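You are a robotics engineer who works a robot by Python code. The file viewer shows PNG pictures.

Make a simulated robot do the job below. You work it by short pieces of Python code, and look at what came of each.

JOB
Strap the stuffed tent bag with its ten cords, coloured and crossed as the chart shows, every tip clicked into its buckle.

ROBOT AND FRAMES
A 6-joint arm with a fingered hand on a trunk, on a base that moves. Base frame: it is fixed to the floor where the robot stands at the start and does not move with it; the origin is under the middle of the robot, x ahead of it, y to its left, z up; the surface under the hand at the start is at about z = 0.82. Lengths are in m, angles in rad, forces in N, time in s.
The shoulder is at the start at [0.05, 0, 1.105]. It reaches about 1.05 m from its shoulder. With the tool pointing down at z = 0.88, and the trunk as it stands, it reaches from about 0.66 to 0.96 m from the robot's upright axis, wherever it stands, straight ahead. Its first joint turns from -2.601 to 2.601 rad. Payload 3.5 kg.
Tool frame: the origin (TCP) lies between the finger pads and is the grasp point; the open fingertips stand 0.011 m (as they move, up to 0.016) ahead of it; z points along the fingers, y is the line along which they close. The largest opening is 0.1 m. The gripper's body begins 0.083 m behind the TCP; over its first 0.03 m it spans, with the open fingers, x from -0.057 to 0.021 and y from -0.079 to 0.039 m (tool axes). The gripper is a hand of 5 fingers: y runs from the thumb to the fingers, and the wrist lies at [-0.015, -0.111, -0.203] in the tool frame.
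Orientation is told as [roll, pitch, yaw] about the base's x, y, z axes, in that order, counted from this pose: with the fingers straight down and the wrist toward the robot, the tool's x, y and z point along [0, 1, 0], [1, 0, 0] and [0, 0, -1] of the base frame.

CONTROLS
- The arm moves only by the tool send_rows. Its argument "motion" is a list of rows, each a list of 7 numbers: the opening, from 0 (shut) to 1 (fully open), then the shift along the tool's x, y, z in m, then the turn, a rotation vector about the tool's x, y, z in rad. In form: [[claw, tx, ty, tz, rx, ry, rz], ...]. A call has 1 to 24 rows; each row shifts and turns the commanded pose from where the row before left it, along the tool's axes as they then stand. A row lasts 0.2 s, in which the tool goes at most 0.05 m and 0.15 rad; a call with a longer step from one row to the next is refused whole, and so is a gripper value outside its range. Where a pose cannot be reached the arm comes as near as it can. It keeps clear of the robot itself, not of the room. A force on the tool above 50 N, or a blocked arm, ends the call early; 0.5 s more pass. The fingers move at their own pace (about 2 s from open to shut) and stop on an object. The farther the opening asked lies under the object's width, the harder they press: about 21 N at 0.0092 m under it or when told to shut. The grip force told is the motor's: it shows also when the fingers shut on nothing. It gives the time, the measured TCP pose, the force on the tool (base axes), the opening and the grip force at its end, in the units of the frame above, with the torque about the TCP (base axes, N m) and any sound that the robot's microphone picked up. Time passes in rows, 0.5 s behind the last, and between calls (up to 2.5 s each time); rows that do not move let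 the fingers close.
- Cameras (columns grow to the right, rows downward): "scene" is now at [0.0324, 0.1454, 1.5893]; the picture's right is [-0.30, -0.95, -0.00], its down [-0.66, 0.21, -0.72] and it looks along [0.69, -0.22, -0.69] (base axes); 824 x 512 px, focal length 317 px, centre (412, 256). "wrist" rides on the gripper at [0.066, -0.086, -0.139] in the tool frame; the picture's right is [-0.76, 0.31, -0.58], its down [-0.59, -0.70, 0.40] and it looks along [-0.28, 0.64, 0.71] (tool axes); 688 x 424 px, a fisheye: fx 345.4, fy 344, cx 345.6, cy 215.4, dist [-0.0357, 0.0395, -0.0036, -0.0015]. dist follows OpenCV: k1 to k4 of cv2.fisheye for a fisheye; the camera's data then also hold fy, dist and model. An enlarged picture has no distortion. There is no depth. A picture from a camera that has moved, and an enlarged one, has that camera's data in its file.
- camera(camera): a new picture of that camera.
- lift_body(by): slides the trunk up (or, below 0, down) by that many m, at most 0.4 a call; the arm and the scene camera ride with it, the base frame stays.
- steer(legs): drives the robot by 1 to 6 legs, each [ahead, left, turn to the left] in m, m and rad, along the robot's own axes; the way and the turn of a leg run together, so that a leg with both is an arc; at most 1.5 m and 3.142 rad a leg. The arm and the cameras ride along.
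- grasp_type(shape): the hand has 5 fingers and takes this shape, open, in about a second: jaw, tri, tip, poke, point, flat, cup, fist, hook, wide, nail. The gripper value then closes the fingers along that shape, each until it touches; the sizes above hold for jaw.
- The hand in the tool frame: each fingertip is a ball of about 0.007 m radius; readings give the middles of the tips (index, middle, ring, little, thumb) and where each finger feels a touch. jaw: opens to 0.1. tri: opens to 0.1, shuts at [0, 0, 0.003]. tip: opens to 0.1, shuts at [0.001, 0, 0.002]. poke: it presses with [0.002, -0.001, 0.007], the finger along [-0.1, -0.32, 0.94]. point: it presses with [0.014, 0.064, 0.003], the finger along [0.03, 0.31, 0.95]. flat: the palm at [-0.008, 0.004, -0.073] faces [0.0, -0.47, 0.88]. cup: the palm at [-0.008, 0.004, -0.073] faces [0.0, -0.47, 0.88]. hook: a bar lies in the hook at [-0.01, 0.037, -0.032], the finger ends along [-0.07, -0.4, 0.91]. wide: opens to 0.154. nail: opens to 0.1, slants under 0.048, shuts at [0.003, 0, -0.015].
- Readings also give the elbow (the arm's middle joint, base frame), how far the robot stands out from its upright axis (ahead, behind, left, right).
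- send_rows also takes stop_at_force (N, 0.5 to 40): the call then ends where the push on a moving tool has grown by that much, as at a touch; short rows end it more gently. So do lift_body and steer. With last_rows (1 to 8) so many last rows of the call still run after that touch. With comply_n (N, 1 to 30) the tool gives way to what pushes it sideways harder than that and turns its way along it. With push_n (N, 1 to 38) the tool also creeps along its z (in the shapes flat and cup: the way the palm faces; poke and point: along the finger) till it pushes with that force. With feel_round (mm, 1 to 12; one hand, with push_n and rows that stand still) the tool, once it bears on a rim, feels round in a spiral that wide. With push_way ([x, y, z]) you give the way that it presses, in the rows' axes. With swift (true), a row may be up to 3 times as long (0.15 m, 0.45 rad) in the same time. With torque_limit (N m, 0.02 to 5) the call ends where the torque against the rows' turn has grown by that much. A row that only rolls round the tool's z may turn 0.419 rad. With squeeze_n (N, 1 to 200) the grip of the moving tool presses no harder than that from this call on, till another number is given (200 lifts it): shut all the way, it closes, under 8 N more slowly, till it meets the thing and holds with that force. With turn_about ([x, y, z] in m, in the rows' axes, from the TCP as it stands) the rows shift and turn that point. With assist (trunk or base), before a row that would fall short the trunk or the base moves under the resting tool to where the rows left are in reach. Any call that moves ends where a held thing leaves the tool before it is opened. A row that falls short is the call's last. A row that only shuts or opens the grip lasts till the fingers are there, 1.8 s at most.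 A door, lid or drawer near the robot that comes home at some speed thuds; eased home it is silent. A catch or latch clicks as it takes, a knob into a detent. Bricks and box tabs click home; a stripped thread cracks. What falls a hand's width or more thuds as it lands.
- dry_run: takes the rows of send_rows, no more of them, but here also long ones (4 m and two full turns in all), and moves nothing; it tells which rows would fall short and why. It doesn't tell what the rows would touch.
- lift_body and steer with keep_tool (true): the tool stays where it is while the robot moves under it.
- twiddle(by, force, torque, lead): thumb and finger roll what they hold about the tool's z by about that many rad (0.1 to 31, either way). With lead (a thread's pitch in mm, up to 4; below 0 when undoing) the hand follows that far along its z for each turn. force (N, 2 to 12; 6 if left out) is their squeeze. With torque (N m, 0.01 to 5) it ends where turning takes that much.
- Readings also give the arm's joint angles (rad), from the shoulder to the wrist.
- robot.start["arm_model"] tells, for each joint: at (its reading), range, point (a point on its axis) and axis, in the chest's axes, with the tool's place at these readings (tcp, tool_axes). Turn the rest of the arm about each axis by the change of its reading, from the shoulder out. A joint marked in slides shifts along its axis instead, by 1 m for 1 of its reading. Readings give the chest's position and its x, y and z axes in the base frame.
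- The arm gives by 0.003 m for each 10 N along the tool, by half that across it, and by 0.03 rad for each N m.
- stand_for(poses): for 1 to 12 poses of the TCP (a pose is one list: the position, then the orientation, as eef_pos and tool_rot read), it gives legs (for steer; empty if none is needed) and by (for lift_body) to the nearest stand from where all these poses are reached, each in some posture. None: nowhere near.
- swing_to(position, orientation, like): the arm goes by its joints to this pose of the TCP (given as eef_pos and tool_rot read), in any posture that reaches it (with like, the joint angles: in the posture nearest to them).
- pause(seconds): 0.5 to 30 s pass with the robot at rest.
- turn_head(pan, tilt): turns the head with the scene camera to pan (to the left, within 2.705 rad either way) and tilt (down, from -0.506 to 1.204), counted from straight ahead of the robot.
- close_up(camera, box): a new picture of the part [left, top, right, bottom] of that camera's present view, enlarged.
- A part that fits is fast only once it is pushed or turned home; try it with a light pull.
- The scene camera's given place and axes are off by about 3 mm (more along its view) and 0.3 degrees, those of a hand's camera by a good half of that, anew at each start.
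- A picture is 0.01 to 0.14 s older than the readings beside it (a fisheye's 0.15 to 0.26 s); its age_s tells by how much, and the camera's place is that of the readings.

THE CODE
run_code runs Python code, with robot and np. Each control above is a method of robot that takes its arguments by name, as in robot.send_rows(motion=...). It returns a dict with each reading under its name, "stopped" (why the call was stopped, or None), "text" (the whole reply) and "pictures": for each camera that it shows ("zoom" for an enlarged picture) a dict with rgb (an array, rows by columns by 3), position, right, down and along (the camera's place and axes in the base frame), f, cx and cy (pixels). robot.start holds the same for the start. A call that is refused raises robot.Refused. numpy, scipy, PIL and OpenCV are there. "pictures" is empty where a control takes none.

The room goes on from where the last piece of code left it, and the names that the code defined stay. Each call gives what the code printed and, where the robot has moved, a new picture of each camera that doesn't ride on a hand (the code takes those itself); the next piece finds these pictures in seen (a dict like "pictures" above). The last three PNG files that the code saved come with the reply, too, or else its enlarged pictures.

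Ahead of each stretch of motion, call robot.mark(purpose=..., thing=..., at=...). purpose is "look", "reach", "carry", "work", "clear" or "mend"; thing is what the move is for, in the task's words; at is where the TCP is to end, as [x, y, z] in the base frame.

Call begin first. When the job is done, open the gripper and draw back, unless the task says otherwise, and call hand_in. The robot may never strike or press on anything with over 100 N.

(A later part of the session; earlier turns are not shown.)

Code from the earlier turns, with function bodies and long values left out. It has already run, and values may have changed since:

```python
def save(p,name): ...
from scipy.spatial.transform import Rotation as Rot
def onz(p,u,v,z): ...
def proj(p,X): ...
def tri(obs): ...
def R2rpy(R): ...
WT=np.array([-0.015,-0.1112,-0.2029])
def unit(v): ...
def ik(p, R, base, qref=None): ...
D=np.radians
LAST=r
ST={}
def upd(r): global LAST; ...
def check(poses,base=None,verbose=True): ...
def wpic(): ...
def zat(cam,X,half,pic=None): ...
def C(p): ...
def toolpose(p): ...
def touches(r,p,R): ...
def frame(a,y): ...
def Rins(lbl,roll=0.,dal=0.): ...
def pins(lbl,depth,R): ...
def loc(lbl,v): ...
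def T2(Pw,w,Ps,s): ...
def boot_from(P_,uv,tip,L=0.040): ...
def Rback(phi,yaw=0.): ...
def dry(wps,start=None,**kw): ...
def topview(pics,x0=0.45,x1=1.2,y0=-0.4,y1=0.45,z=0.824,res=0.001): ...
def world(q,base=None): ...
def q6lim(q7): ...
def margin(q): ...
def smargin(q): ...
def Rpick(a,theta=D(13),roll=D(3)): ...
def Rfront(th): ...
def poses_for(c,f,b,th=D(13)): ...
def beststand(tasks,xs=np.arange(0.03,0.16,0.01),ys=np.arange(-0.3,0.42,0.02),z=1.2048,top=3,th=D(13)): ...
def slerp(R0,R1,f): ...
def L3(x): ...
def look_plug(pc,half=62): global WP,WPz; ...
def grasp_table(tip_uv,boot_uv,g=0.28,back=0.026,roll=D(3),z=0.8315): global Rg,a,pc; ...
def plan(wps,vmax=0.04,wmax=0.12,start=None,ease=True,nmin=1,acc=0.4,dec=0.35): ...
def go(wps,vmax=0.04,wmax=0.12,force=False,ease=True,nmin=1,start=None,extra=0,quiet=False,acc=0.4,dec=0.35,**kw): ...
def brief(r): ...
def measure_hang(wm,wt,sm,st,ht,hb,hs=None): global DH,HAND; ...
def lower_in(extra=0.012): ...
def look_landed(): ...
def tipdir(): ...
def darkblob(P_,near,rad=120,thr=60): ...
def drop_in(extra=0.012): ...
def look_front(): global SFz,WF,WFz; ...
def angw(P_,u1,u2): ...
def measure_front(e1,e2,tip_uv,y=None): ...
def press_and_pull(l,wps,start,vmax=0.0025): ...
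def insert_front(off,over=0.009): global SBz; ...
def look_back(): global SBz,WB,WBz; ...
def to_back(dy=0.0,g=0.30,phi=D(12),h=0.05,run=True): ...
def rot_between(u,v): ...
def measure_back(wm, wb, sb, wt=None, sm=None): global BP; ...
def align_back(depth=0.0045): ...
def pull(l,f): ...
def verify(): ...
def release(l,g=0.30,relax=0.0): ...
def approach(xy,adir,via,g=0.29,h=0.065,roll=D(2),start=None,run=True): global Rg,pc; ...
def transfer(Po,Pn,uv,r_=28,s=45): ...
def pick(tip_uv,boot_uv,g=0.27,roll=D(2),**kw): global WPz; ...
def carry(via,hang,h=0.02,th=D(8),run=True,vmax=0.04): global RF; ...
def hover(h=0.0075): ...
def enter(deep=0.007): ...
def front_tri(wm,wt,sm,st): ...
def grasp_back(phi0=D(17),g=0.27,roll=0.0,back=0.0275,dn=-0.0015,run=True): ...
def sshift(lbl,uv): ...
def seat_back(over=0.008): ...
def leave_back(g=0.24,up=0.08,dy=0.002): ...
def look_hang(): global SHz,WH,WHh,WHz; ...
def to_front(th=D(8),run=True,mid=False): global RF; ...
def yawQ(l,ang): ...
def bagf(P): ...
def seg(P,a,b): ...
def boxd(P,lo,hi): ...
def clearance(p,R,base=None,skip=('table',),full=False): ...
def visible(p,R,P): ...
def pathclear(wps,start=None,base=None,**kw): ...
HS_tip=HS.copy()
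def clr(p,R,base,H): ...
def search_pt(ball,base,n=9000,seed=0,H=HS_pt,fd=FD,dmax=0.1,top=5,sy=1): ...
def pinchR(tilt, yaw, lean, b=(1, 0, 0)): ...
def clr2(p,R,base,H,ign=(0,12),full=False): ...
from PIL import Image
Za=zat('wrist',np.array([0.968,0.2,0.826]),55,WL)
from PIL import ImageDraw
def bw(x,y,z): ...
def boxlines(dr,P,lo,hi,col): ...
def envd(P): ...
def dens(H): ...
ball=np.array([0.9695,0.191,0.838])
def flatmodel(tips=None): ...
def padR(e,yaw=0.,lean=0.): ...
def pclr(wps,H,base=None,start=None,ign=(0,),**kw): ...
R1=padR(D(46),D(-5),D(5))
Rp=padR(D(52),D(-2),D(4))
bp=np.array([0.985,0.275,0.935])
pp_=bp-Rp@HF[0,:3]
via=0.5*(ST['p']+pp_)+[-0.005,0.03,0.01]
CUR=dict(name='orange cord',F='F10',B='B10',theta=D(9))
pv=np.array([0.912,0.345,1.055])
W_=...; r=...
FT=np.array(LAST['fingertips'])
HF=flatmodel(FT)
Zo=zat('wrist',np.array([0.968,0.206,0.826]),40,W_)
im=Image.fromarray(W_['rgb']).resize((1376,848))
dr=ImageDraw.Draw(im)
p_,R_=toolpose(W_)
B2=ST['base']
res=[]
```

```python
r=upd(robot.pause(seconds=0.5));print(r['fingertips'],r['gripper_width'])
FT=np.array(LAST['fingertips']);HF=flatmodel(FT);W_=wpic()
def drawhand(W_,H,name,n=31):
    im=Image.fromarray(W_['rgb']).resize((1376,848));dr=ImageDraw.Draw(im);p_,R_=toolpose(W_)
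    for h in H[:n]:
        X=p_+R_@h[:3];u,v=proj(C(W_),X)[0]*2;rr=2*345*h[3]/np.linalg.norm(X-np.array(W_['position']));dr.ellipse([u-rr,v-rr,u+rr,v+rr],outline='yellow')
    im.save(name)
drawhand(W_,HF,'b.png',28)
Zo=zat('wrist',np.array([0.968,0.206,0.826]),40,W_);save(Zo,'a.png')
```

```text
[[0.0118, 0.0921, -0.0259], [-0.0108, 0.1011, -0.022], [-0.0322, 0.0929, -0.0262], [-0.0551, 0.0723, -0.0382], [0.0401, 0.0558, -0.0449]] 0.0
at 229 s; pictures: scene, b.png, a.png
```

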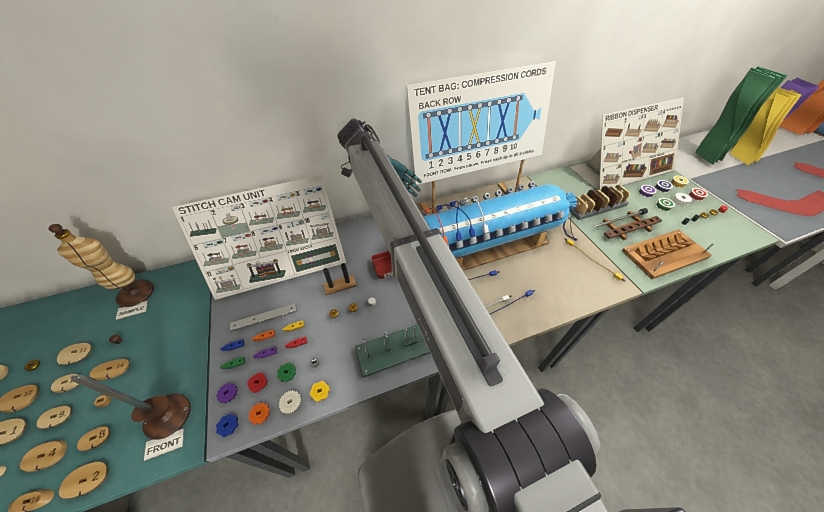

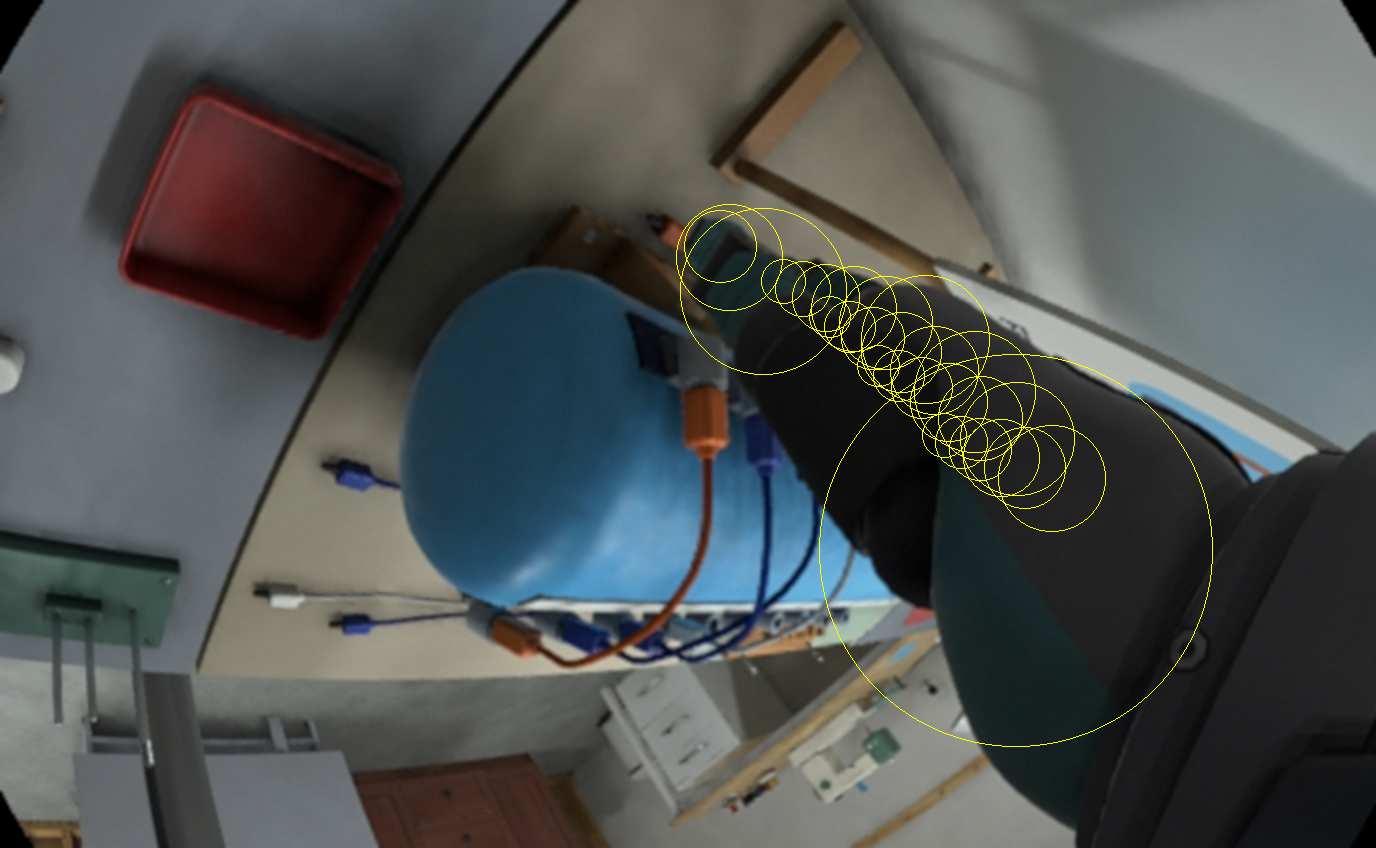

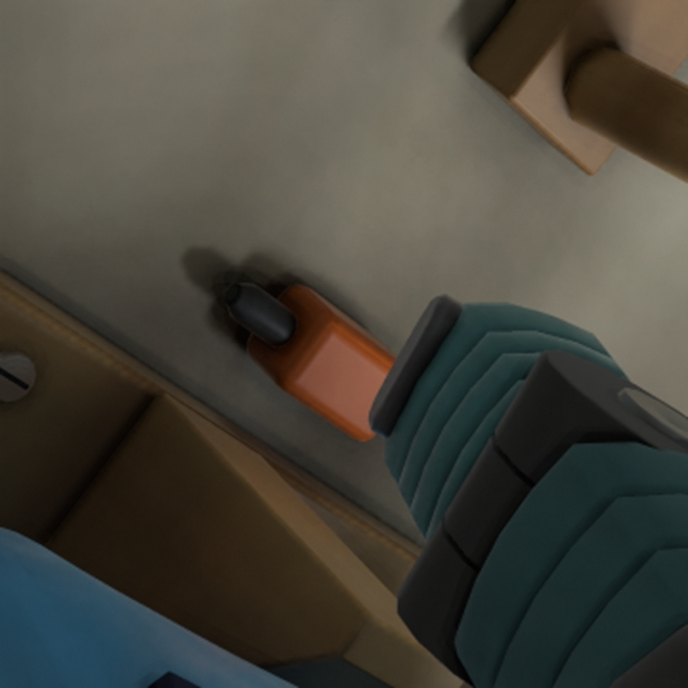

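```python
for nm,a_,b_,z_ in [('tip',(303,292),(232,294),0.826),('topc',(403,286),(350,382),0.832),('rear',(437,284),(390,407),0.8315)]:
    print(nm,onz(C(Za),*a_,z_),onz(C(Zo),*b_,z_),tri([(C(Za),*a_),(C(Zo),*b_)]))
print('plate edge',onz(C(Zo),100,345,0.832),onz(C(Zo),410,543,0.832),'cradle corner',onz(C(Zo),160,393,0.832))
res=[]
for e in (40,42,44,46,48,50):
    for yaw in (-8,-5,-2):
        for lean in (2,4,6,8):
            R=padR(D(e),D(yaw),D(lean));p=ball-R@HF[0,:3];q=ik(p,R,B2,ST['q']);c=clr2(p,R,B2,HF,ign=(0,1),full=True)
            res.append((round(float(min(c[0][0],smargin(q)+0.005)),4),e,yaw,lean,c[:4],round(float(smargin(q)),3),q.round(2)))
for t_ in sorted(res,key=lambda t:-t[0])[:6]: print(t_)
```

```text
tip [0.9669 0.2299 0.826 ] [0.9664 0.2325 0.826 ] (array([0.9667, 0.228 , 0.8218]), [0.0009931116029498052, 0.00099311160294985])
topc [0.9685 0.2054 0.832 ] [0.9681 0.2089 0.832 ] (array([0.9685, 0.2015, 0.8255]), [0.00115783313683204, 0.001157833136831909])
rear [0.9694 0.1942 0.8315] [0.9692 0.1985 0.8315] (array([0.9696, 0.1883, 0.8225]), [0.00133879238258763, 0.0013387923825876683])
plate edge [0.9492 0.2502 0.832 ] [0.9547 0.1756 0.832 ] cradle corner [0.949  0.2363 0.832 ]
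(0.0101, 40, -8, 2, [(0.0102, 'cradle', 24), (0.011, 'buckles', 29), (0.0126, 'plate', 24), (0.0135, 'table', 24)], 0.005, array([ 0.02,  1.35,  0.  ,  0.33, -0.81, -1.79,  0.22]))
(0.0099, 42, -8, 2, [(0.0099, 'buckles', 29), (0.0102, 'cradle', 24), (0.0135, 'plate', 24), (0.0152, 'table', 24)], 0.007, array([ 0.03,  1.36,  0.  ,  0.32, -0.78, -1.78,  0.21]))
(0.009, 44, -8, 2, [(0.009, 'buckles', 29), (0.0102, 'cradle', 24), (0.0143, 'plate', 6), (0.0144, 'chart', 32)], 0.009, array([ 0.04,  1.37,  0.  ,  0.32, -0.75, -1.78,  0.19]))
(0.0082, 44, -5, 6, [(0.0082, 'cradle', 24), (0.0109, 'buckles', 27), (0.0115, 'chart', 32), (0.0132, 'plate', 24)], 0.003, array([ 0.04,  1.37,  0.  ,  0.33, -0.77, -1.79,  0.11]))
(0.0079, 42, -5, 4, [(0.0079, 'cradle', 24), (0.0108, 'buckles', 29), (0.0117, 'plate', 24), (0.0152, 'bag', 27)], 0.009, array([ 0.03,  1.36,  0.  ,  0.32, -0.8 , -1.77,  0.15]))
(0.0079, 44, -5, 4, [(0.0079, 'cradle', 24), (0.0084, 'buckles', 27), (0.0129, 'plate', 24), (0.0154, 'chart', 32)], 0.01, array([ 0.04,  1.37,  0.  ,  0.32, -0.77, -1.77,  0.13]))
at 229 s; pictures: none, as the robot has not moved
```

```python
IDX=HF[0,:3].copy()
def ip(b,R): return (np.array(b)-R@IDX,R,1.0)
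R1=padR(D(43),D(-7),D(3))
print('now',ST['p']+ST['R']@IDX)
ball=np.array([0.9694,0.190,0.838])
w_in=[ip((0.985,0.262,0.93),padR(D(46),D(-5),D(3))),ip((0.976,0.208,0.885),R1)]
ps=pclr(w_in,HF,ign=(0,1),vmax=0.025)
print(clr2(*w_in[-1][:2],ST['base'],HF,full=True))
ps=pclr([ip(ball+[0,0,0.012],R1),ip(ball,R1)],HF,start=w_in[-1],ign=(0,1),vmax=0.005)
def Ry(a): return Rot.from_euler('z',D(a)).as_matrix()@R1
w_dr=[ip((0.973,0.25,0.838),Ry(0)),ip((0.983,0.31,0.838),Ry(25)),ip((0.995,0.365,0.838),Ry(58))]
ps=pclr(w_dr,HF,start=ip(ball,R1),ign=(0,1,24),vmax=0.012)
for p,R,g in ps[::3]: print((p+R@IDX).round(3),(p+R@WT).round(3),clr2(p,R,ST['base'],HF,ign=(0,1,24),full=True)[:3])
# the pick afterwards
for xy,ad in [((0.997,0.38),(0.1,1)),((0.997,0.38),(-0.3,1)),((0.99,0.36),(0.0,1)),((1.0,0.36),(0.3,1))]:
    R=Rpick((*ad,0),D(9),D(2));p=np.array([*xy,0.8315]);print(xy,ad,clr2(p,R,ST['base'],HS_tip,full=True)[:4],smargin(ik(p,R,ST['base'],ST['q'])))
```

```text
now [0.9852 0.3167 0.9979]
clearance [((0.0068, 'chart', 29), 6), ((0.0084, 'chart', 29), 7), ((0.0091, 'chart', 29), 5)]
rows 8 margins [2.485 0.76  9.    0.01  2.091 0.035 2.853] max jump 0.03
[(0.0084, 'chart', 29), (0.0107, 'buckles', 19), (0.0178, 'cradle', 0), (0.0213, 'arches', 20), (0.0246, 'bag', 12)]
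clearance [((0.0072, 'buckles', 27), 8), ((0.0073, 'buckles', 27), 7), ((0.008, 'buckles', 27), 9)]
rows 13 margins [2.528 0.701 9.    0.007 2.09  0.166 2.828] max jump 0.17
clearance [((0.0108, 'cradle', 24), 0), ((0.0109, 'stitch', 33), 11), ((0.0124, 'buckles', 29), 1)]
rows 16 margins [2.406 0.659 9.    0.004 1.955 0.171 2.679] max jump 0.23
[0.97  0.195 0.838] [1.015 0.369 1.04 ] [(0.0108, 'cradle', 24), (0.011, 'buckles', 29), (0.0153, 'plate', 6)]
[0.972 0.226 0.838] [1.017 0.401 1.04 ] [(0.0142, 'cradle', 0), (0.0163, 'buckles', 29), (0.0186, 'plate', 6)]
[0.977 0.265 0.838] [1.004 0.443 1.04 ] [(0.0209, 'table', 6), (0.021, 'cradle', 12), (0.0264, 'plate', 6)]
[0.983 0.31  0.838] [0.949 0.487 1.04 ] [(0.0209, 'table', 6), (0.0225, 'stitch', 33), (0.0306, 'bin', 25)]
[0.99  0.345 0.838] [0.899 0.501 1.04 ] [(0.0124, 'stitch', 33), (0.0178, 'bin', 25), (0.0209, 'table', 6)]
[0.995 0.365 0.838] [0.871 0.496 1.04 ] [(0.0132, 'bin', 25), (0.0209, 'table', 6), (0.0307, 'stitch', 33)]
(0.997, 0.38) (0.1, 1) [(-0.0035, 'bag', 21), (0.0127, 'arches', 22), (0.0135, 'table', 13), (0.0185, 'buckles', 20)] 0.09799647764268295
(0.997, 0.38) (-0.3, 1) [(-0.0233, 'arches', 22), (-0.006, 'bag', 21), (-0.0023, 'buckles', 21), (0.0135, 'table', 13)] 0.09936432204823088
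(0.99, 0.36) (0.0, 1) [(-0.022, 'bag', 21), (-0.0177, 'arches', 22), (-0.0048, 'buckles', 20), (0.0135, 'table', 13)] 0.09800442109753589
(1.0, 0.36) (0.3, 1) [(-0.0088, 'bag', 21), (0.0074, 'buckles', 20), (0.0135, 'table', 13), (0.014, 'arches', 22)] 0.09788817968663434
at 229 s; pictures: none, as the robot has not moved
```

```python
R1=padR(D(42),D(-7),D(3))
w_in=[ip((0.982,0.29,0.93),padR(D(45),D(-5),D(3))),ip((0.976,0.232,0.872),R1)]
ps=pclr(w_in,HF,ign=(0,1),vmax=0.025)
print(clr2(*w_in[-1][:2],ST['base'],HF,full=True))
w_in2=[ip((0.971,0.196,0.851),R1),ip(ball+[0,0,0.004],R1),ip(ball,R1)]
ps=pclr(w_in2,HF,start=w_in[-1],ign=(0,1),vmax=0.005)
def Ry(a,e=42): return Rot.from_euler('z',D(a)).as_matrix()@padR(D(e),D(-7),D(3))
w_dr=[ip((0.972,0.24,0.838),Ry(2)),ip((0.988,0.31,0.838),Ry(26,47)),ip((1.02,0.38,0.838),Ry(62,52))]
ps=pclr(w_dr,HF,start=ip(ball,R1),ign=(0,1,24),vmax=0.012)
for p,R,g in ps[::3]: print((p+R@IDX).round(3),(p+R@WT).round(3),clr2(p,R,ST['base'],HF,ign=(0,1,24),full=True)[:3])
for xy,ad in [((1.026,0.394),(0.4,1)),((1.022,0.396),(0.0,1)),((1.017,0.396),(-0.3,1))]:
    R=Rpick((*ad,0),D(9),D(2));p=np.array([*xy,0.8315]);print(xy,ad,clr2(p,R,ST['base'],HS_tip,full=True)[:4],smargin(ik(p,R,ST['base'],ST['q'])))
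```

```text
clearance [((0.0151, 'buckles', 18), 5), ((0.0153, 'buckles', 18), 6), ((0.0161, 'buckles', 20), 7)]
rows 9 margins [2.479 0.74  9.    0.007 2.09  0.032 2.814] max jump 0.03
[(0.0162, 'chart', 29), (0.0164, 'buckles', 20), (0.0179, 'cradle', 6), (0.0244, 'arches', 21), (0.0267, 'bag', 18)]
clearance [((0.0092, 'cradle', 24), 11), ((0.0092, 'cradle', 24), 12), ((0.0092, 'cradle', 24), 13)]
rows 14 margins [2.532 0.697 9.    0.007 2.078 0.153 2.815] max jump 0.19
clearance [((0.0106, 'cradle', 24), 0), ((0.0116, 'buckles', 29), 1), ((0.0119, 'cradle', 0), 2)]
rows 15 margins [2.429 0.696 9.    0.007 2.072 0.202 2.468] max jump 0.24
[0.97  0.195 0.838] [1.014 0.373 1.037] [(0.0106, 'cradle', 24), (0.011, 'buckles', 29), (0.0155, 'plate', 6)]
[0.971 0.229 0.838] [1.012 0.408 1.037] [(0.0134, 'cradle', 13), (0.0157, 'buckles', 29), (0.0187, 'plate', 6)]
[0.982 0.283 0.837] [0.98  0.456 1.045] [(0.0196, 'table', 6), (0.0348, 'buckles', 23), (0.0348, 'cradle', 18)]
[0.994 0.332 0.838] [0.94  0.484 1.056] [(0.0185, 'table', 6), (0.0261, 'stitch', 33), (0.0337, 'bin', 25)]
[1.013 0.371 0.838] [0.919 0.488 1.063] [(0.0175, 'table', 6), (0.0219, 'stitch', 33), (0.0384, 'bin', 25)]
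(1.026, 0.394) (0.4, 1) [(0.0135, 'table', 13), (0.0349, 'bag', 21), (0.0508, 'buckles', 20), (0.0578, 'arches', 22)] 0.09914164161903595
(1.022, 0.396) (0.0, 1) [(0.0135, 'table', 13), (0.0138, 'bag', 22), (0.019, 'arches', 22), (0.0317, 'buckles', 21)] 0.09918899832159381
(1.017, 0.396) (-0.3, 1) [(-0.0039, 'arches', 22), (0.0053, 'bag', 25), (0.0135, 'table', 13), (0.0173, 'buckles', 22)] 0.08455581382932012
at 229 s; pictures: none, as the robot has not moved
```

```python
robot.mark(purpose='reach',thing='orange cord behind the bag',at=L3(ip(ball,R1)[0]))
r=go(w_in,vmax=0.022,start=ST['cmd'],quiet=True)
print(r['fingertips'],ST['p']+ST['R']@np.array(r['fingertips'][0]))
W_=wpic();save(W_,'b.png');Zo2=zat('wrist',np.array([0.968,0.206,0.826]),55,W_);save(Zo2,'a.png')
```

```text
t 230.8 pos [0.9056, 0.2742, 0.9219] F [0.2, -0.2, 0.2] w 0.0 ff 0.1 
  err mm [-0.2 -0.6 -0.5] deg [ 0.06  0.05 -0.03]
[[0.0118, 0.0921, -0.0259], [-0.0113, 0.1025, -0.0226], [-0.0323, 0.0944, -0.026], [-0.0551, 0.0723, -0.0382], [0.0401, 0.0558, -0.0449]] [0.9757 0.2315 0.8714]
at 231 s; pictures: scene, b.png, a.png
```

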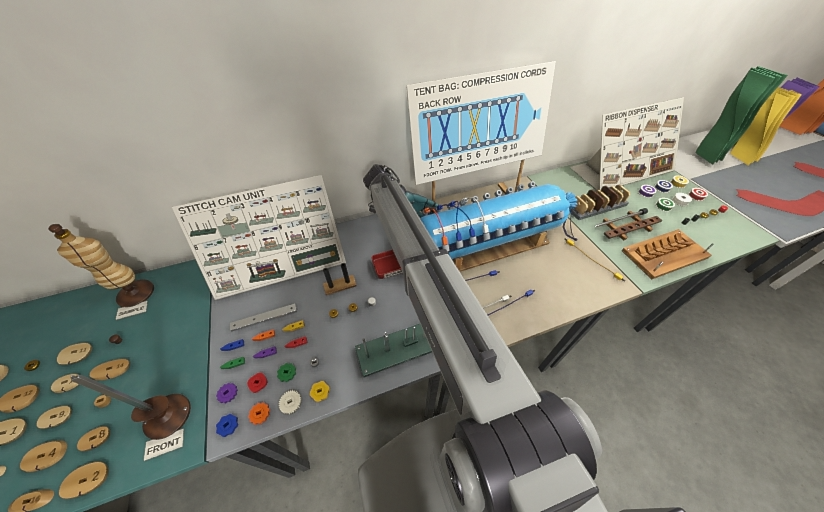

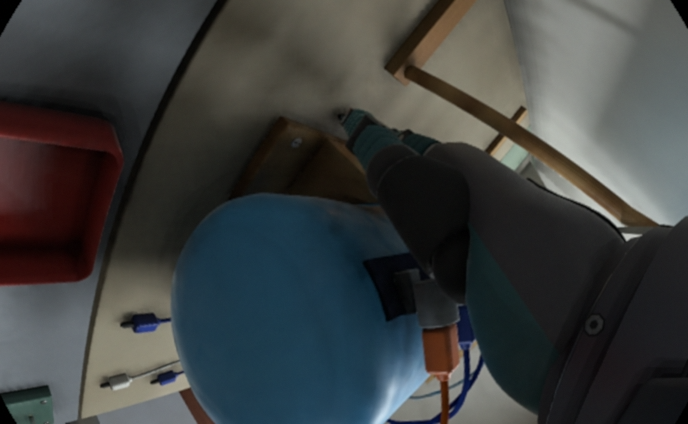

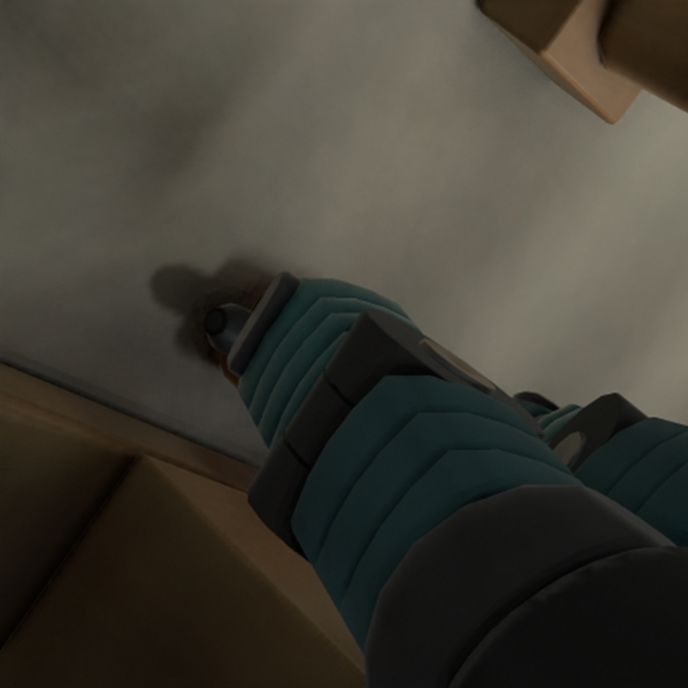

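```python
tp_=onz(C(Zo2),215,320,0.826);print(tp_,'cradle corner',onz(C(Zo2),138,456,0.832))
bx=tp_[0]+0.0027;by=min(max(tp_[1]-0.041,0.188),0.193);print(bx,by)
assert abs(bx-0.9694)<0.003
bx=0.5*(bx+0.9694)
ball=np.array([bx,by,0.8362])
def idxpos(): return ST['p']+ST['R']@np.array(LAST['fingertips'][0])
r=go([ip((bx+0.0015,by+0.007,0.851),R1),ip(ball+[0,0,0.006],R1),ip(ball,R1)],vmax=0.005,start=ST['cmd'],quiet=True,stop_at_force=3,acc=0.6,dec=0.3)
print(r['fingertips'],idxpos(),r.get('touch'));touches(r,ST['p'],ST['R'])
W_=wpic();Zo3=zat('wrist',np.array([0.968,0.206,0.826]),55,W_);save(Zo3,'a.png')
```

```text
[0.9665 0.2332 0.826 ] cradle corner [0.9489 0.2371 0.832 ]
0.9692240147396928 0.192207262530087
t 234.1 pos [0.8976, 0.2348, 0.8857] F [0.1, -0.7, 1.7] w 0.0932 ff 0.1 touch: [[0.0167, 0.0889, -0.0275], -, -, -, -]
  err mm [-1.5 -0.2 -0.9] deg [ 0.   -0.06  0.06]
[[0.0112, 0.0906, -0.0258], [-0.0113, 0.1025, -0.0226], [-0.0323, 0.0944, -0.026], [-0.0551, 0.0723, -0.0382], [0.0401, 0.0558, -0.0449]] [0.967  0.1927 0.8366] [[0.0167, 0.0889, -0.0275], None, None, None, None]
touch at [0.9678 0.198  0.8341]
at 234 s; pictures: scene, a.png
```

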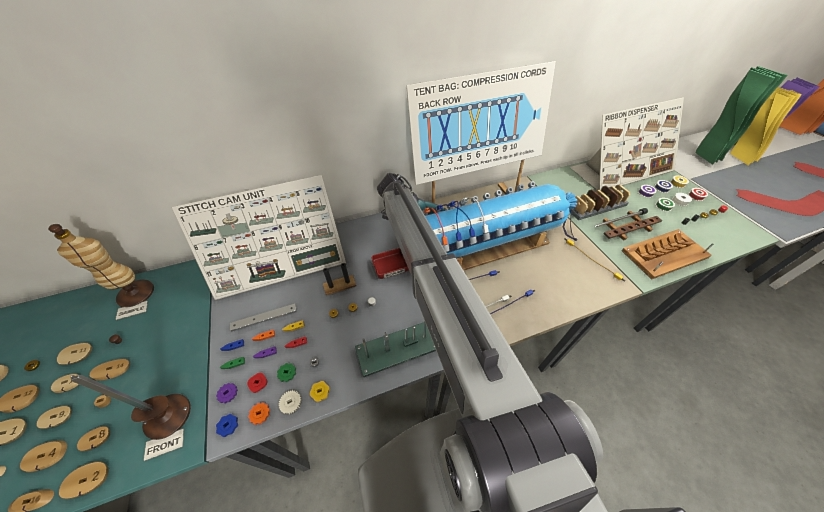

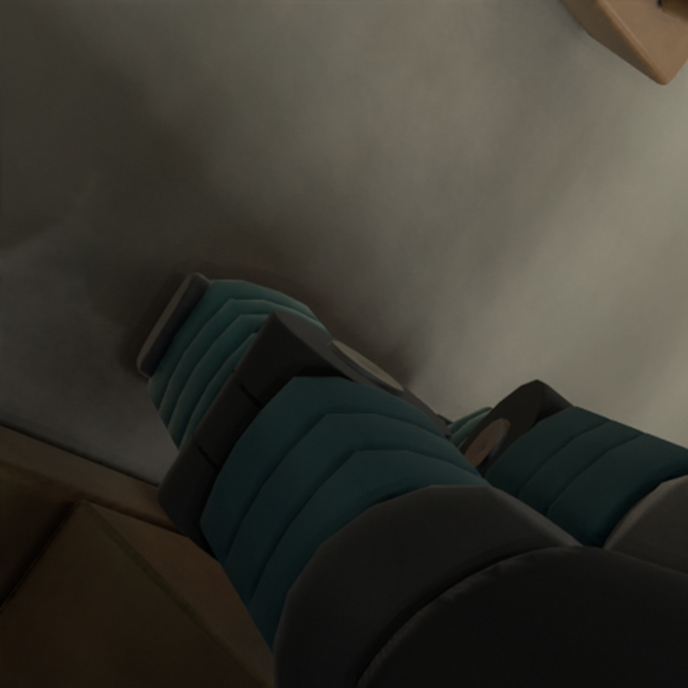

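```python
zb=0.8358
w_dr=[ip((0.9705,0.215,zb),Ry(0)),ip((0.976,0.262,zb),Ry(8,43))]
robot.mark(purpose='carry',thing='orange cord, drawn out from behind the bag',at=L3(ip((1.02,0.38,zb),Ry(62,52))[0]))
r=go(w_dr,vmax=0.007,wmax=0.04,start=ST['cmd'],quiet=True,stop_at_force=7,acc=0.5,dec=0.5)
print(r['fingertips'][0],idxpos(),r.get('touch'));touches(r,ST['p'],ST['R'])
W_=wpic();Zo3=zat('wrist',idxpos(),60,W_);save(Zo3,'a.png')
```

```text
t 237.1 pos [0.9002, 0.295, 0.8854] F [0.8, -0.6, 2.2] w 0.0 ff 0.0 touch: [[0.0182, 0.0883, -0.0279], -, -, -, -]
  err mm [-0.4  1.2 -1.4] deg [-0.19 -0.27 -0.07]
[0.0121, 0.0925, -0.0252] [0.9755 0.2626 0.8342] [[0.0182, 0.0883, -0.0279], None, None, None, None]
touch at [0.9748 0.2704 0.8331]
at 237 s; pictures: scene, a.png
```

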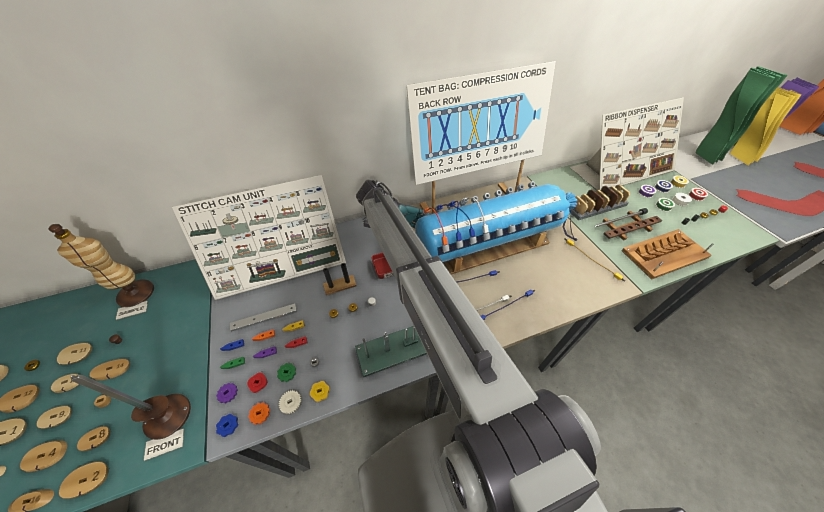

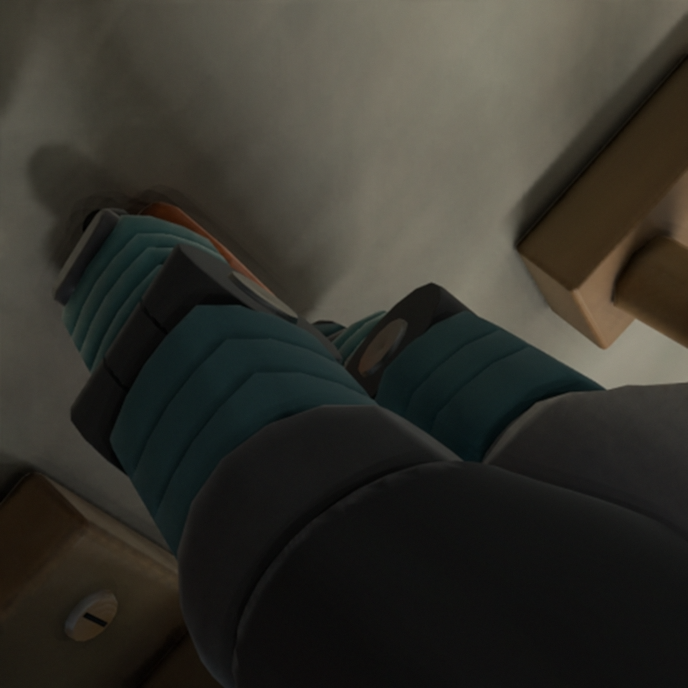

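```python
w_dr=[ip((0.99,0.318,zb),Ry(28,46)),ip((1.018,0.385,zb),Ry(60,51))]
ps=pclr(w_dr,HF,ign=(0,1,24),vmax=0.008,wmax=0.06)
r=go(w_dr,vmax=0.008,wmax=0.06,start=ST['cmd'],quiet=True,stop_at_force=7,acc=0.5,dec=0.5)
print(r['fingertips'][0],idxpos(),r.get('touch'));touches(r,ST['p'],ST['R'])
W_=wpic();Zo3=zat('wrist',idxpos(),80,W_);save(Zo3,'a.png');save(W_,'b.png')
```

```text
clearance [((0.0119, 'stitch', 33), 12), ((0.0123, 'stitch', 33), 11), ((0.0123, 'stitch', 33), 13)]
rows 17 margins [2.417 0.693 9.    0.027 2.054 0.268 2.523] max jump 0.05
t 241.1 pos [0.9521, 0.3417, 0.8897] F [0.3, -0.7, -0.7] w 0.0 ff 0.0 
  err mm [-0.1  0.5 -1.2] deg [-0.16  0.12 -0.38]
[0.0116, 0.0912, -0.0261] [1.0176 0.3849 0.8351] None
at 241 s; pictures: scene, a.png, b.png
```

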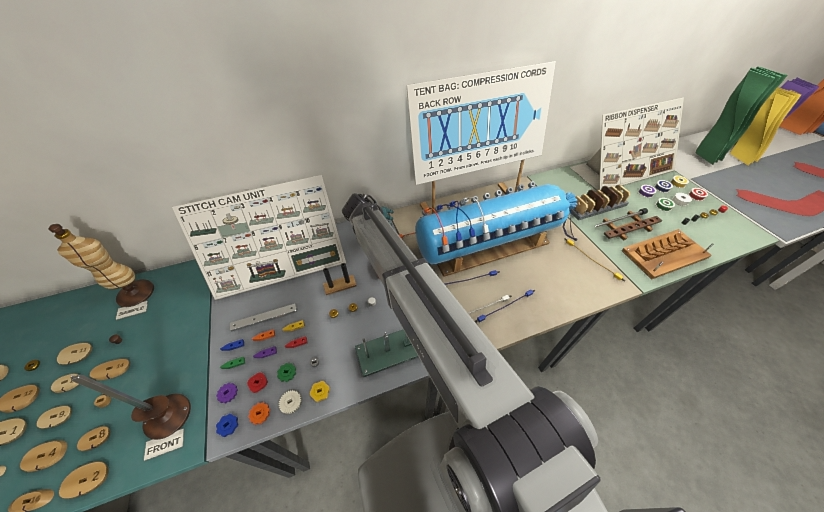

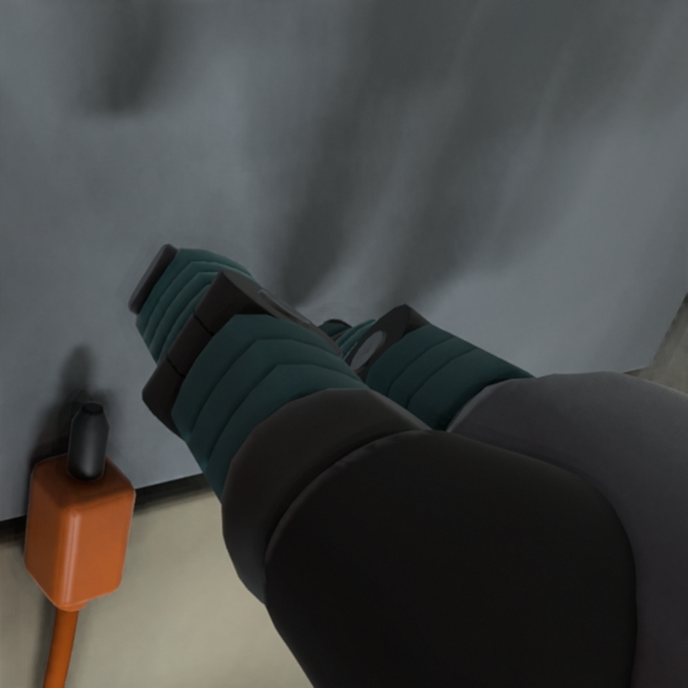

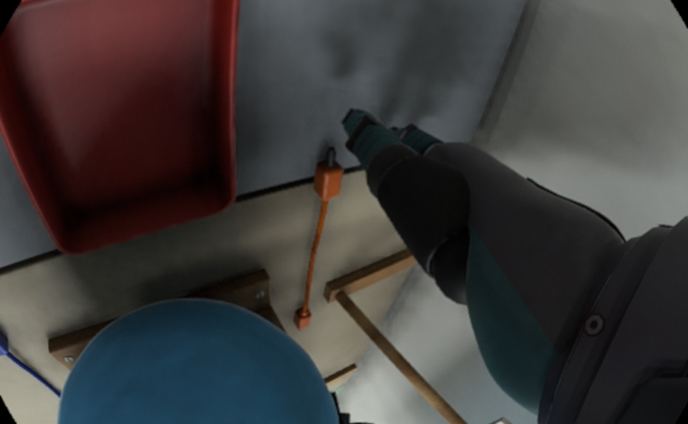

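```python
t_=onz(C(Zo3),92,408,0.826);b_=onz(C(Zo3),67,608,0.826);a_=unit(t_-b_);print(t_,b_,a_,np.linalg.norm(t_-b_))
print('other plug',onz(C(W_),303,318,0.826),'seam',onz(C(W_),280,188,0.82),onz(C(W_),355,169,0.82),'bin corners',onz(C(W_),232,200,0.85),onz(C(W_),62,247,0.85))
xy=(t_-0.026*a_)[:2];print(xy)
for th in (9,5,0,-5,-10):
  for roll in (2,-8,-15):
    R=Rpick(a_,D(th),D(roll));p=np.array([*xy,0.8315]);print(th,roll,clr2(p,R,ST['base'],HS_tip,full=True)[:4],round(smargin(ik(p,R,ST['base'],ST['q'])),3),(p+R@WT).round(3))
```

```text
[0.9819 0.38   0.826 ] [0.9866 0.3382 0.826 ] [-0.1124  0.9937  0.    ] 0.04210829179839313
other plug [0.9944 0.1784 0.826 ] seam [0.9545 0.3517 0.82  ] [1.0101 0.3556 0.82  ] bin corners [0.9131 0.3776 0.85  ] [0.8306 0.3743 0.85  ]
[0.9848 0.3542]
9 2 [(-0.0348, 'arches', 22), (-0.0253, 'bag', 21), (-0.0141, 'buckles', 21), (0.0135, 'table', 13)] 0.098 [0.887 0.296 1.033]
9 -8 [(-0.0527, 'bag', 21), (-0.0367, 'arches', 22), (-0.0121, 'buckles', 20), (0.0076, 'table', 13)] 0.092 [0.853 0.292 1.012]
9 -15 [(-0.058, 'bag', 21), (-0.0377, 'arches', 22), (-0.0064, 'buckles', 25), (0.0034, 'table', 13)] 0.086 [0.832 0.29  0.994]
5 2 [(-0.0225, 'bag', 21), (-0.0207, 'arches', 22), (-0.0067, 'buckles', 20), (0.0136, 'table', 13)] 0.099 [0.885 0.31  1.036]
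5 -8 [(-0.0469, 'bag', 21), (-0.0228, 'arches', 22), (-0.0069, 'buckles', 20), (0.0077, 'table', 13)] 0.092 [0.851 0.306 1.015]
5 -15 [(-0.0498, 'bag', 21), (-0.0238, 'arches', 22), (0.0026, 'buckles', 20), (0.0035, 'table', 13)] 0.087 [0.83  0.304 0.997]
0 2 [(-0.0161, 'bag', 21), (-0.003, 'arches', 22), (0.0031, 'buckles', 20), (0.0136, 'table', 13)] 0.099 [0.883 0.328 1.038]
0 -8 [(-0.0348, 'bag', 21), (-0.0052, 'arches', 22), (0.0023, 'buckles', 20), (0.0078, 'table', 13)] 0.092 [0.849 0.324 1.017]
0 -15 [(-0.0389, 'bag', 22), (-0.0062, 'arches', 22), (0.0036, 'table', 13), (0.0085, 'bin', 15)] 0.087 [0.828 0.321 0.999]
-5 2 [(-0.0075, 'bag', 21), (0.0136, 'table', 13), (0.0139, 'buckles', 20), (0.0146, 'arches', 22)] 0.099 [0.881 0.345 1.039]
-5 -8 [(-0.022, 'bag', 21), (0.0077, 'table', 13), (0.0126, 'arches', 22), (0.0128, 'bin', 15)] 0.092 [0.847 0.341 1.017]
-5 -15 [(-0.0274, 'bag', 20), (0.0035, 'table', 13), (0.0062, 'bin', 15), (0.0115, 'arches', 22)] 0.086 [0.825 0.339 0.999]
-10 2 [(0.0023, 'bag', 21), (0.0135, 'table', 13), (0.0221, 'bin', 15), (0.0252, 'buckles', 20)] 0.098 [0.879 0.363 1.038]
-10 -8 [(-0.0091, 'bag', 21), (0.0076, 'table', 13), (0.0112, 'bin', 15), (0.0241, 'buckles', 20)] 0.092 [0.845 0.359 1.016]
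-10 -15 [(-0.016, 'bag', 20), (0.0034, 'table', 13), (0.0044, 'bin', 15), (0.0275, 'buckles', 18)] 0.086 [0.824 0.357 0.998]
at 241 s; pictures: none, as the robot has not moved
```

```python
R2=Ry(56,60);zb=0.8358
w1=[ip((1.008,0.362,0.852),Ry(58,55)),ip((0.9885,0.331,0.847),R2),ip((0.9872,0.333,zb),R2)]
ps=pclr(w1,HF,ign=(0,1,24),vmax=0.014,wmax=0.08)
w2=[ip((0.9835,0.402,zb),R2)]
ps=pclr(w2,HF,start=w1[-1],ign=(0,1,24),vmax=0.007)
for ad in ((-0.08,1),(-0.25,1)):
    R=Rpick((*ad,0),D(9),D(2));print(clr2(np.array([0.982,0.418,0.8315]),R,ST['base'],HS_tip,full=True)[:4])
robot.mark(purpose='mend',thing='orange cord, slipped from under the finger',at=L3(w1[-1][0]))
r=go(w1,vmax=0.014,wmax=0.08,start=ST['cmd'],quiet=True,dec=0.2)
print(idxpos());touches(r,ST['p'],ST['R'])
robot.mark(purpose='carry',thing='orange cord, drawn out from behind the bag',at=L3(w2[-1][0]))
r=go(w2,vmax=0.007,start=ST['cmd'],quiet=True,stop_at_force=7,acc=0.5,dec=0.5)
print(r['fingertips'][0],idxpos(),r.get('touch'));touches(r,ST['p'],ST['R'])
W_=wpic();Zo3=zat('wrist',idxpos(),80,W_);save(Zo3,'a.png');save(W_,'b.png')
```

```text
clearance [((0.0118, 'table', 6), 7), ((0.0161, 'table', 6), 6), ((0.019, 'table', 6), 0)]
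rows 8 margins [2.427 0.709 9.    0.103 2.117 0.717 2.387] max jump 0.03
clearance [((0.0118, 'table', 6), 0), ((0.0118, 'table', 6), 1), ((0.0118, 'table', 6), 2)]
rows 12 margins [2.421 0.73  9.    0.105 2.248 0.665 2.398] max jump 0.15
[(0.0125, 'bag', 22), (0.0135, 'table', 13), (0.0214, 'bin', 15), (0.0322, 'arches', 22)]
[(0.0045, 'bag', 22), (0.0135, 'table', 13), (0.0161, 'arches', 22), (0.0229, 'bin', 15)]
t 243.3 pos [0.9241, 0.2882, 0.8927] F [0.3, 0.3, 0.0] w 0.0 ff 0.2 
  err mm [-0.8 -0.4 -1.7] deg [-0.19  0.06 -0.18]
[0.9861 0.3321 0.8348]
t 246.6 pos [0.9207, 0.3576, 0.8938] F [0.9, -0.2, 0.8] w 0.0 ff 0.1 
  err mm [-0.5  0.  -0.6] deg [-0.19  0.06 -0.18]
[0.0116, 0.0912, -0.0261] [0.9827 0.4015 0.8359] None
at 247 s; pictures: scene, a.png, b.png
```

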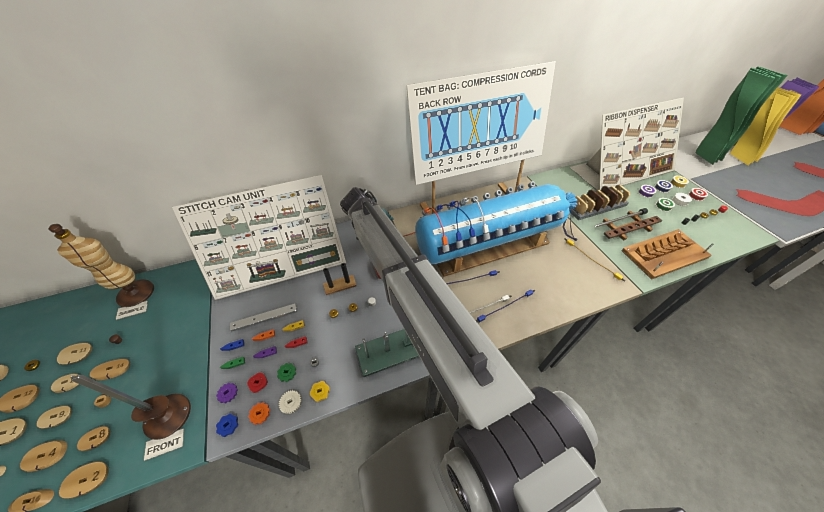

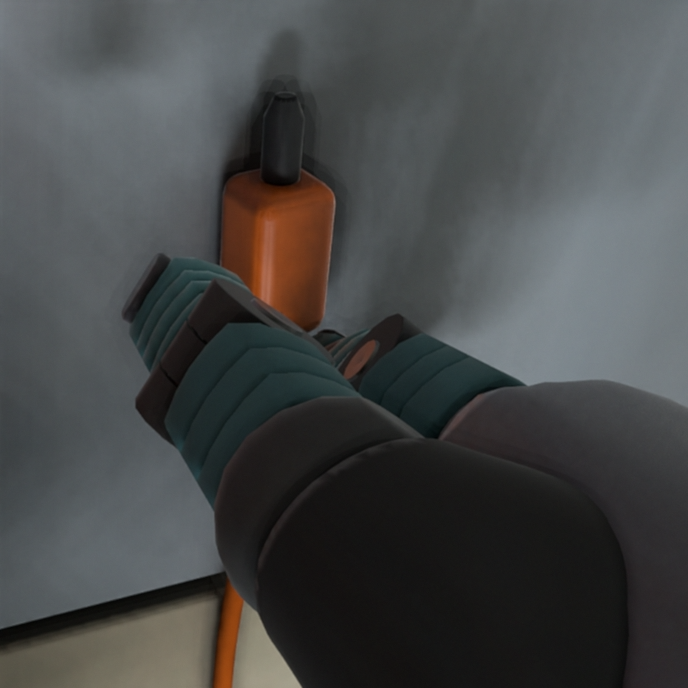

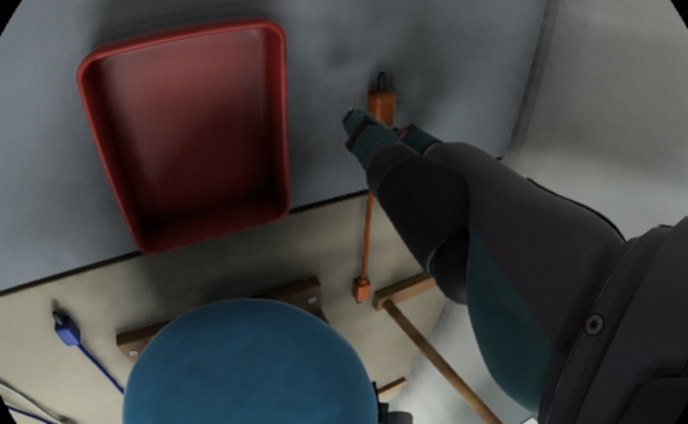

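```python
t_=onz(C(Zo3),285,95,0.826);b_=onz(C(Zo3),273,300,0.826);a_=unit(t_-b_);xy=(t_-0.025*a_)[:2];print(t_,a_,xy)
HS_open=HS_tip.copy();HS_open[0,1]=0.056;HS_open[1,1]=0.05;HS_open[2,1]=0.046;HS_open[12,1]=-0.058;HS_open[13,1]=-0.058;HS_open[14,1]=-0.056;HS_open[15,1]=-0.054
Rg=Rpick(a_,CUR['theta'],D(2));print(clr2(np.array([*xy,0.8315]),Rg,ST['base'],HS_tip,full=True)[:4])
Rv=slerp(ST['cmd'][1],Rg,0.6);pv=np.array([0.958,0.398,0.925])
wv=[(ST['cmd'][0]+[0.004,0.002,0.018],slerp(ST['cmd'][1],Rg,0.05),1.0),(pv,Rv,1.0)]
pclr(wv,HF,ign=(0,1),vmax=0.03)
print(clr2(pv,Rv,ST['base'],HS_open,ign=(),full=True)[:3])
pre=np.array([*xy,0.826])-0.06*Rg[:,2]
_=pclr([(pre,Rg,0.28)],HS_open,start=wv[-1],ign=())
```

```text
[0.9747 0.4441 0.826 ] [-0.1408  0.99    0.    ] [0.9782 0.4194]
[(0.0093, 'bag', 22), (0.0135, 'table', 13), (0.0188, 'bin', 14), (0.0276, 'arches', 22)]
clearance [((0.0189, 'stitch', 33), 0), ((0.0295, 'stitch', 33), 1), ((0.0449, 'stitch', 33), 2)]
rows 9 margins [2.426 0.75  9.    0.106 2.27  0.66  2.477] max jump 0.08
[(0.0456, 'bag', 12), (0.0666, 'stitch', 23), (0.0774, 'bin', 12)]
clearance [((0.0236, 'bin', 12), 5), ((0.0273, 'bin', 12), 4), ((0.0354, 'bin', 12), 3)]
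rows 6 margins [2.498 0.73  9.    0.128 2.531 0.896 2.683] max jump 0.57
at 247 s; pictures: none, as the robot has not moved
```

```python
robot.mark(purpose='reach',thing='orange cord',at=L3([*xy,0.8315]))
r=go(wv,vmax=0.03,start=ST['cmd'],quiet=True)
r=upd(robot.grasp_type(shape='tip'));brief(r);ST['g']=1.0
pc=np.array([*xy,0.826]);pre=pc-0.058*Rg[:,2]
r=go([(pre,Rg,0.28)],start=(ST['cmd'][0],ST['cmd'][1],0.5),quiet=True,nmin=7)
print(r['fingertips']);look_plug(pc)
```

```text
t 248.9 pos [0.9584, 0.3975, 0.924] F [0.5, -0.3, 0.9] w 0.0 ff 0.0 
  err mm [ 0.4 -0.5 -1. ] deg [ 0.    0.19 -0.02]
t 249.8 pos [0.9583, 0.3974, 0.924] F [0.4, -0.2, -0.1] w 0.0421 ff 0.1 
t 251.8 pos [0.9806, 0.4115, 0.8833] F [-0.6, 0.7, 0.3] w 0.0288 ff 0.0 
  err mm [-0.9  0.8  0. ] deg [ 0.03 -0.28 -0.13]
[[0.001, 0.0172, 0.0044], [-0.0096, -0.0119, -0.0323], [-0.0237, -0.017, -0.0411], [-0.0323, -0.0161, -0.0492], [-0.0009, -0.0245, 0.0024]]
at 252 s; pictures: scene, a.png, b.png
```

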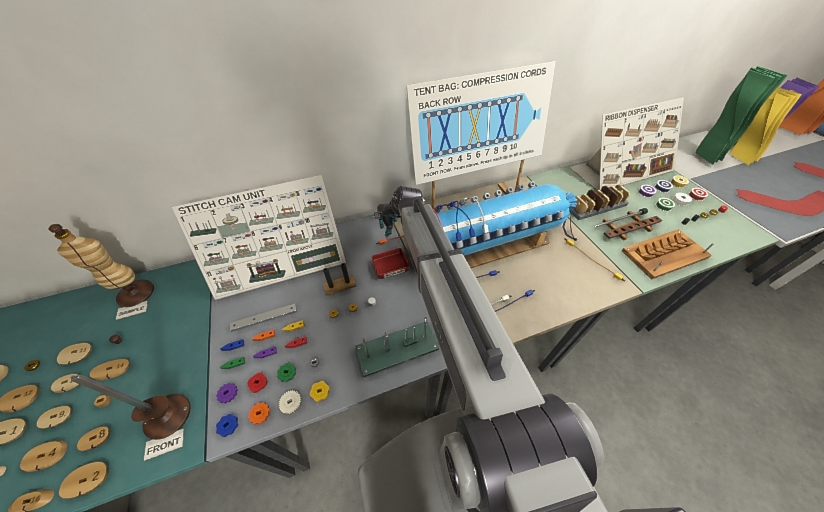

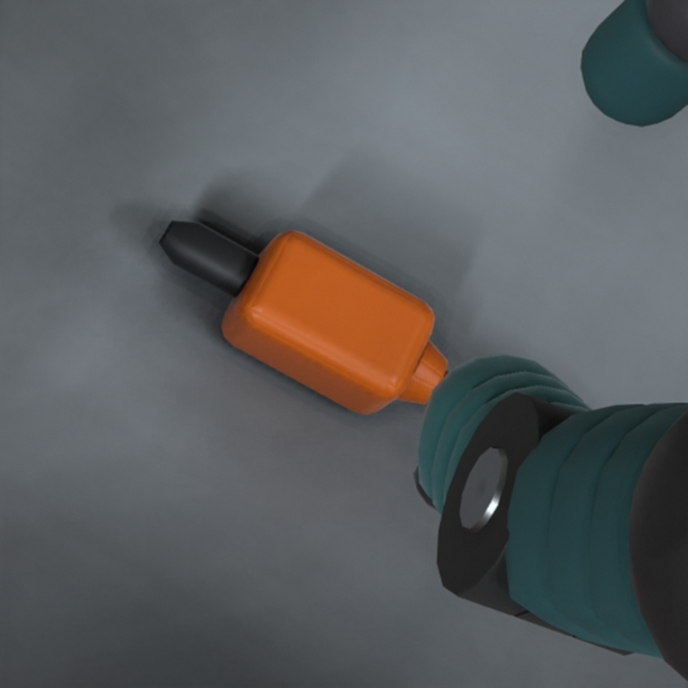

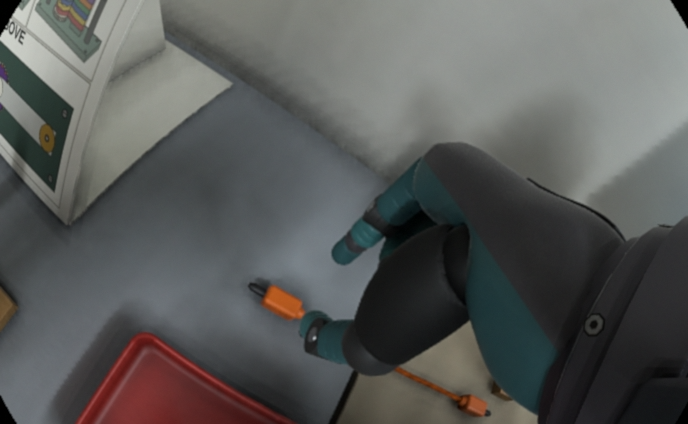

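```python
CUR['theta']=D(7.5)
ok=pick((165,232),(440,388));print(ok)
W_=wpic();p_,R_=toolpose(W_);save(zat('wrist',p_+R_@np.array([0.01,0,0.005]),62,W_),'a.png')
for t_ in [[(None,10,10)],[(None,10,10),('W1',7,7),('Bl1',8,9),('Bl3',9,8)],[('Y1',5,6),(None,6,5)],[(None,10,10),('Y1',5,6),(None,6,5),('W1',7,7),('Bl1',8,9),('Bl3',9,8)]]:
    print(t_,beststand(t_,th=D(9)))
```

```text
picks (164, 232) (440, 388) [0.9805 0.4111 0.881 ] [0.9805 0.4111 0.881 ]
plug [0.9754 0.4225 0.826 ] [-0.1239  0.9923  0.    ] len 0.0407
t 253.2 pos [0.974, 0.4184, 0.8317] F [0.3, -0.8, -0.1] w 0.0323 ff 0.2 
  err mm [ 1.1 -0.6  0.2] deg [0.05 0.07 0.04]
t 254.3 pos [0.9742, 0.4183, 0.8312] F [-1.6, 0.1, 3.0] w 0.0286 ff 0.0 mean force: [0.0, 0.22, 2.93] | touch: [[0.0014, 0.0253, 0.0108], -, -, -, [-0.0051, -0.0181, 0.0116]]
[[0.0001, 0.0205, 0.0036], [-0.0092, -0.0122, -0.0313], [-0.0229, -0.0164, -0.0412], [-0.0323, -0.0161, -0.0492], [0.0, -0.0179, 0.0028]]
False
[(None, 10, 10)] [(np.float64(0.0399), np.float64(0.15), np.float64(-0.02)), (np.float64(0.0399), np.float64(0.14), np.float64(-0.06)), (np.float64(0.0399), np.float64(0.14), np.float64(-0.08))]
[(None, 10, 10), ('W1', 7, 7), ('Bl1', 8, 9), ('Bl3', 9, 8)] [(np.float64(0.0335), np.float64(0.13), np.float64(-0.3)), (np.float64(0.0335), np.float64(0.12), np.float64(-0.26)), (np.float64(0.0335), np.float64(0.11), np.float64(-0.24))]
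[('Y1', 5, 6), (None, 6, 5)] [(np.float64(0.0316), np.float64(0.14), np.float64(-0.28)), (np.float64(0.0297), np.float64(0.14), np.float64(-0.3)), (np.float64(0.0291), np.float64(0.14), np.float64(-0.26))]
[(None, 10, 10), ('Y1', 5, 6), (None, 6, 5), ('W1', 7, 7), ('Bl1', 8, 9), ('Bl3', 9, 8)] [(np.float64(0.0288), np.float64(0.13), np.float64(-0.26)), (np.float64(0.0272), np.float64(0.13), np.float64(-0.28)), (np.float64(0.0263), np.float64(0.13), np.float64(-0.24))]
at 254 s; pictures: scene, a.png
```

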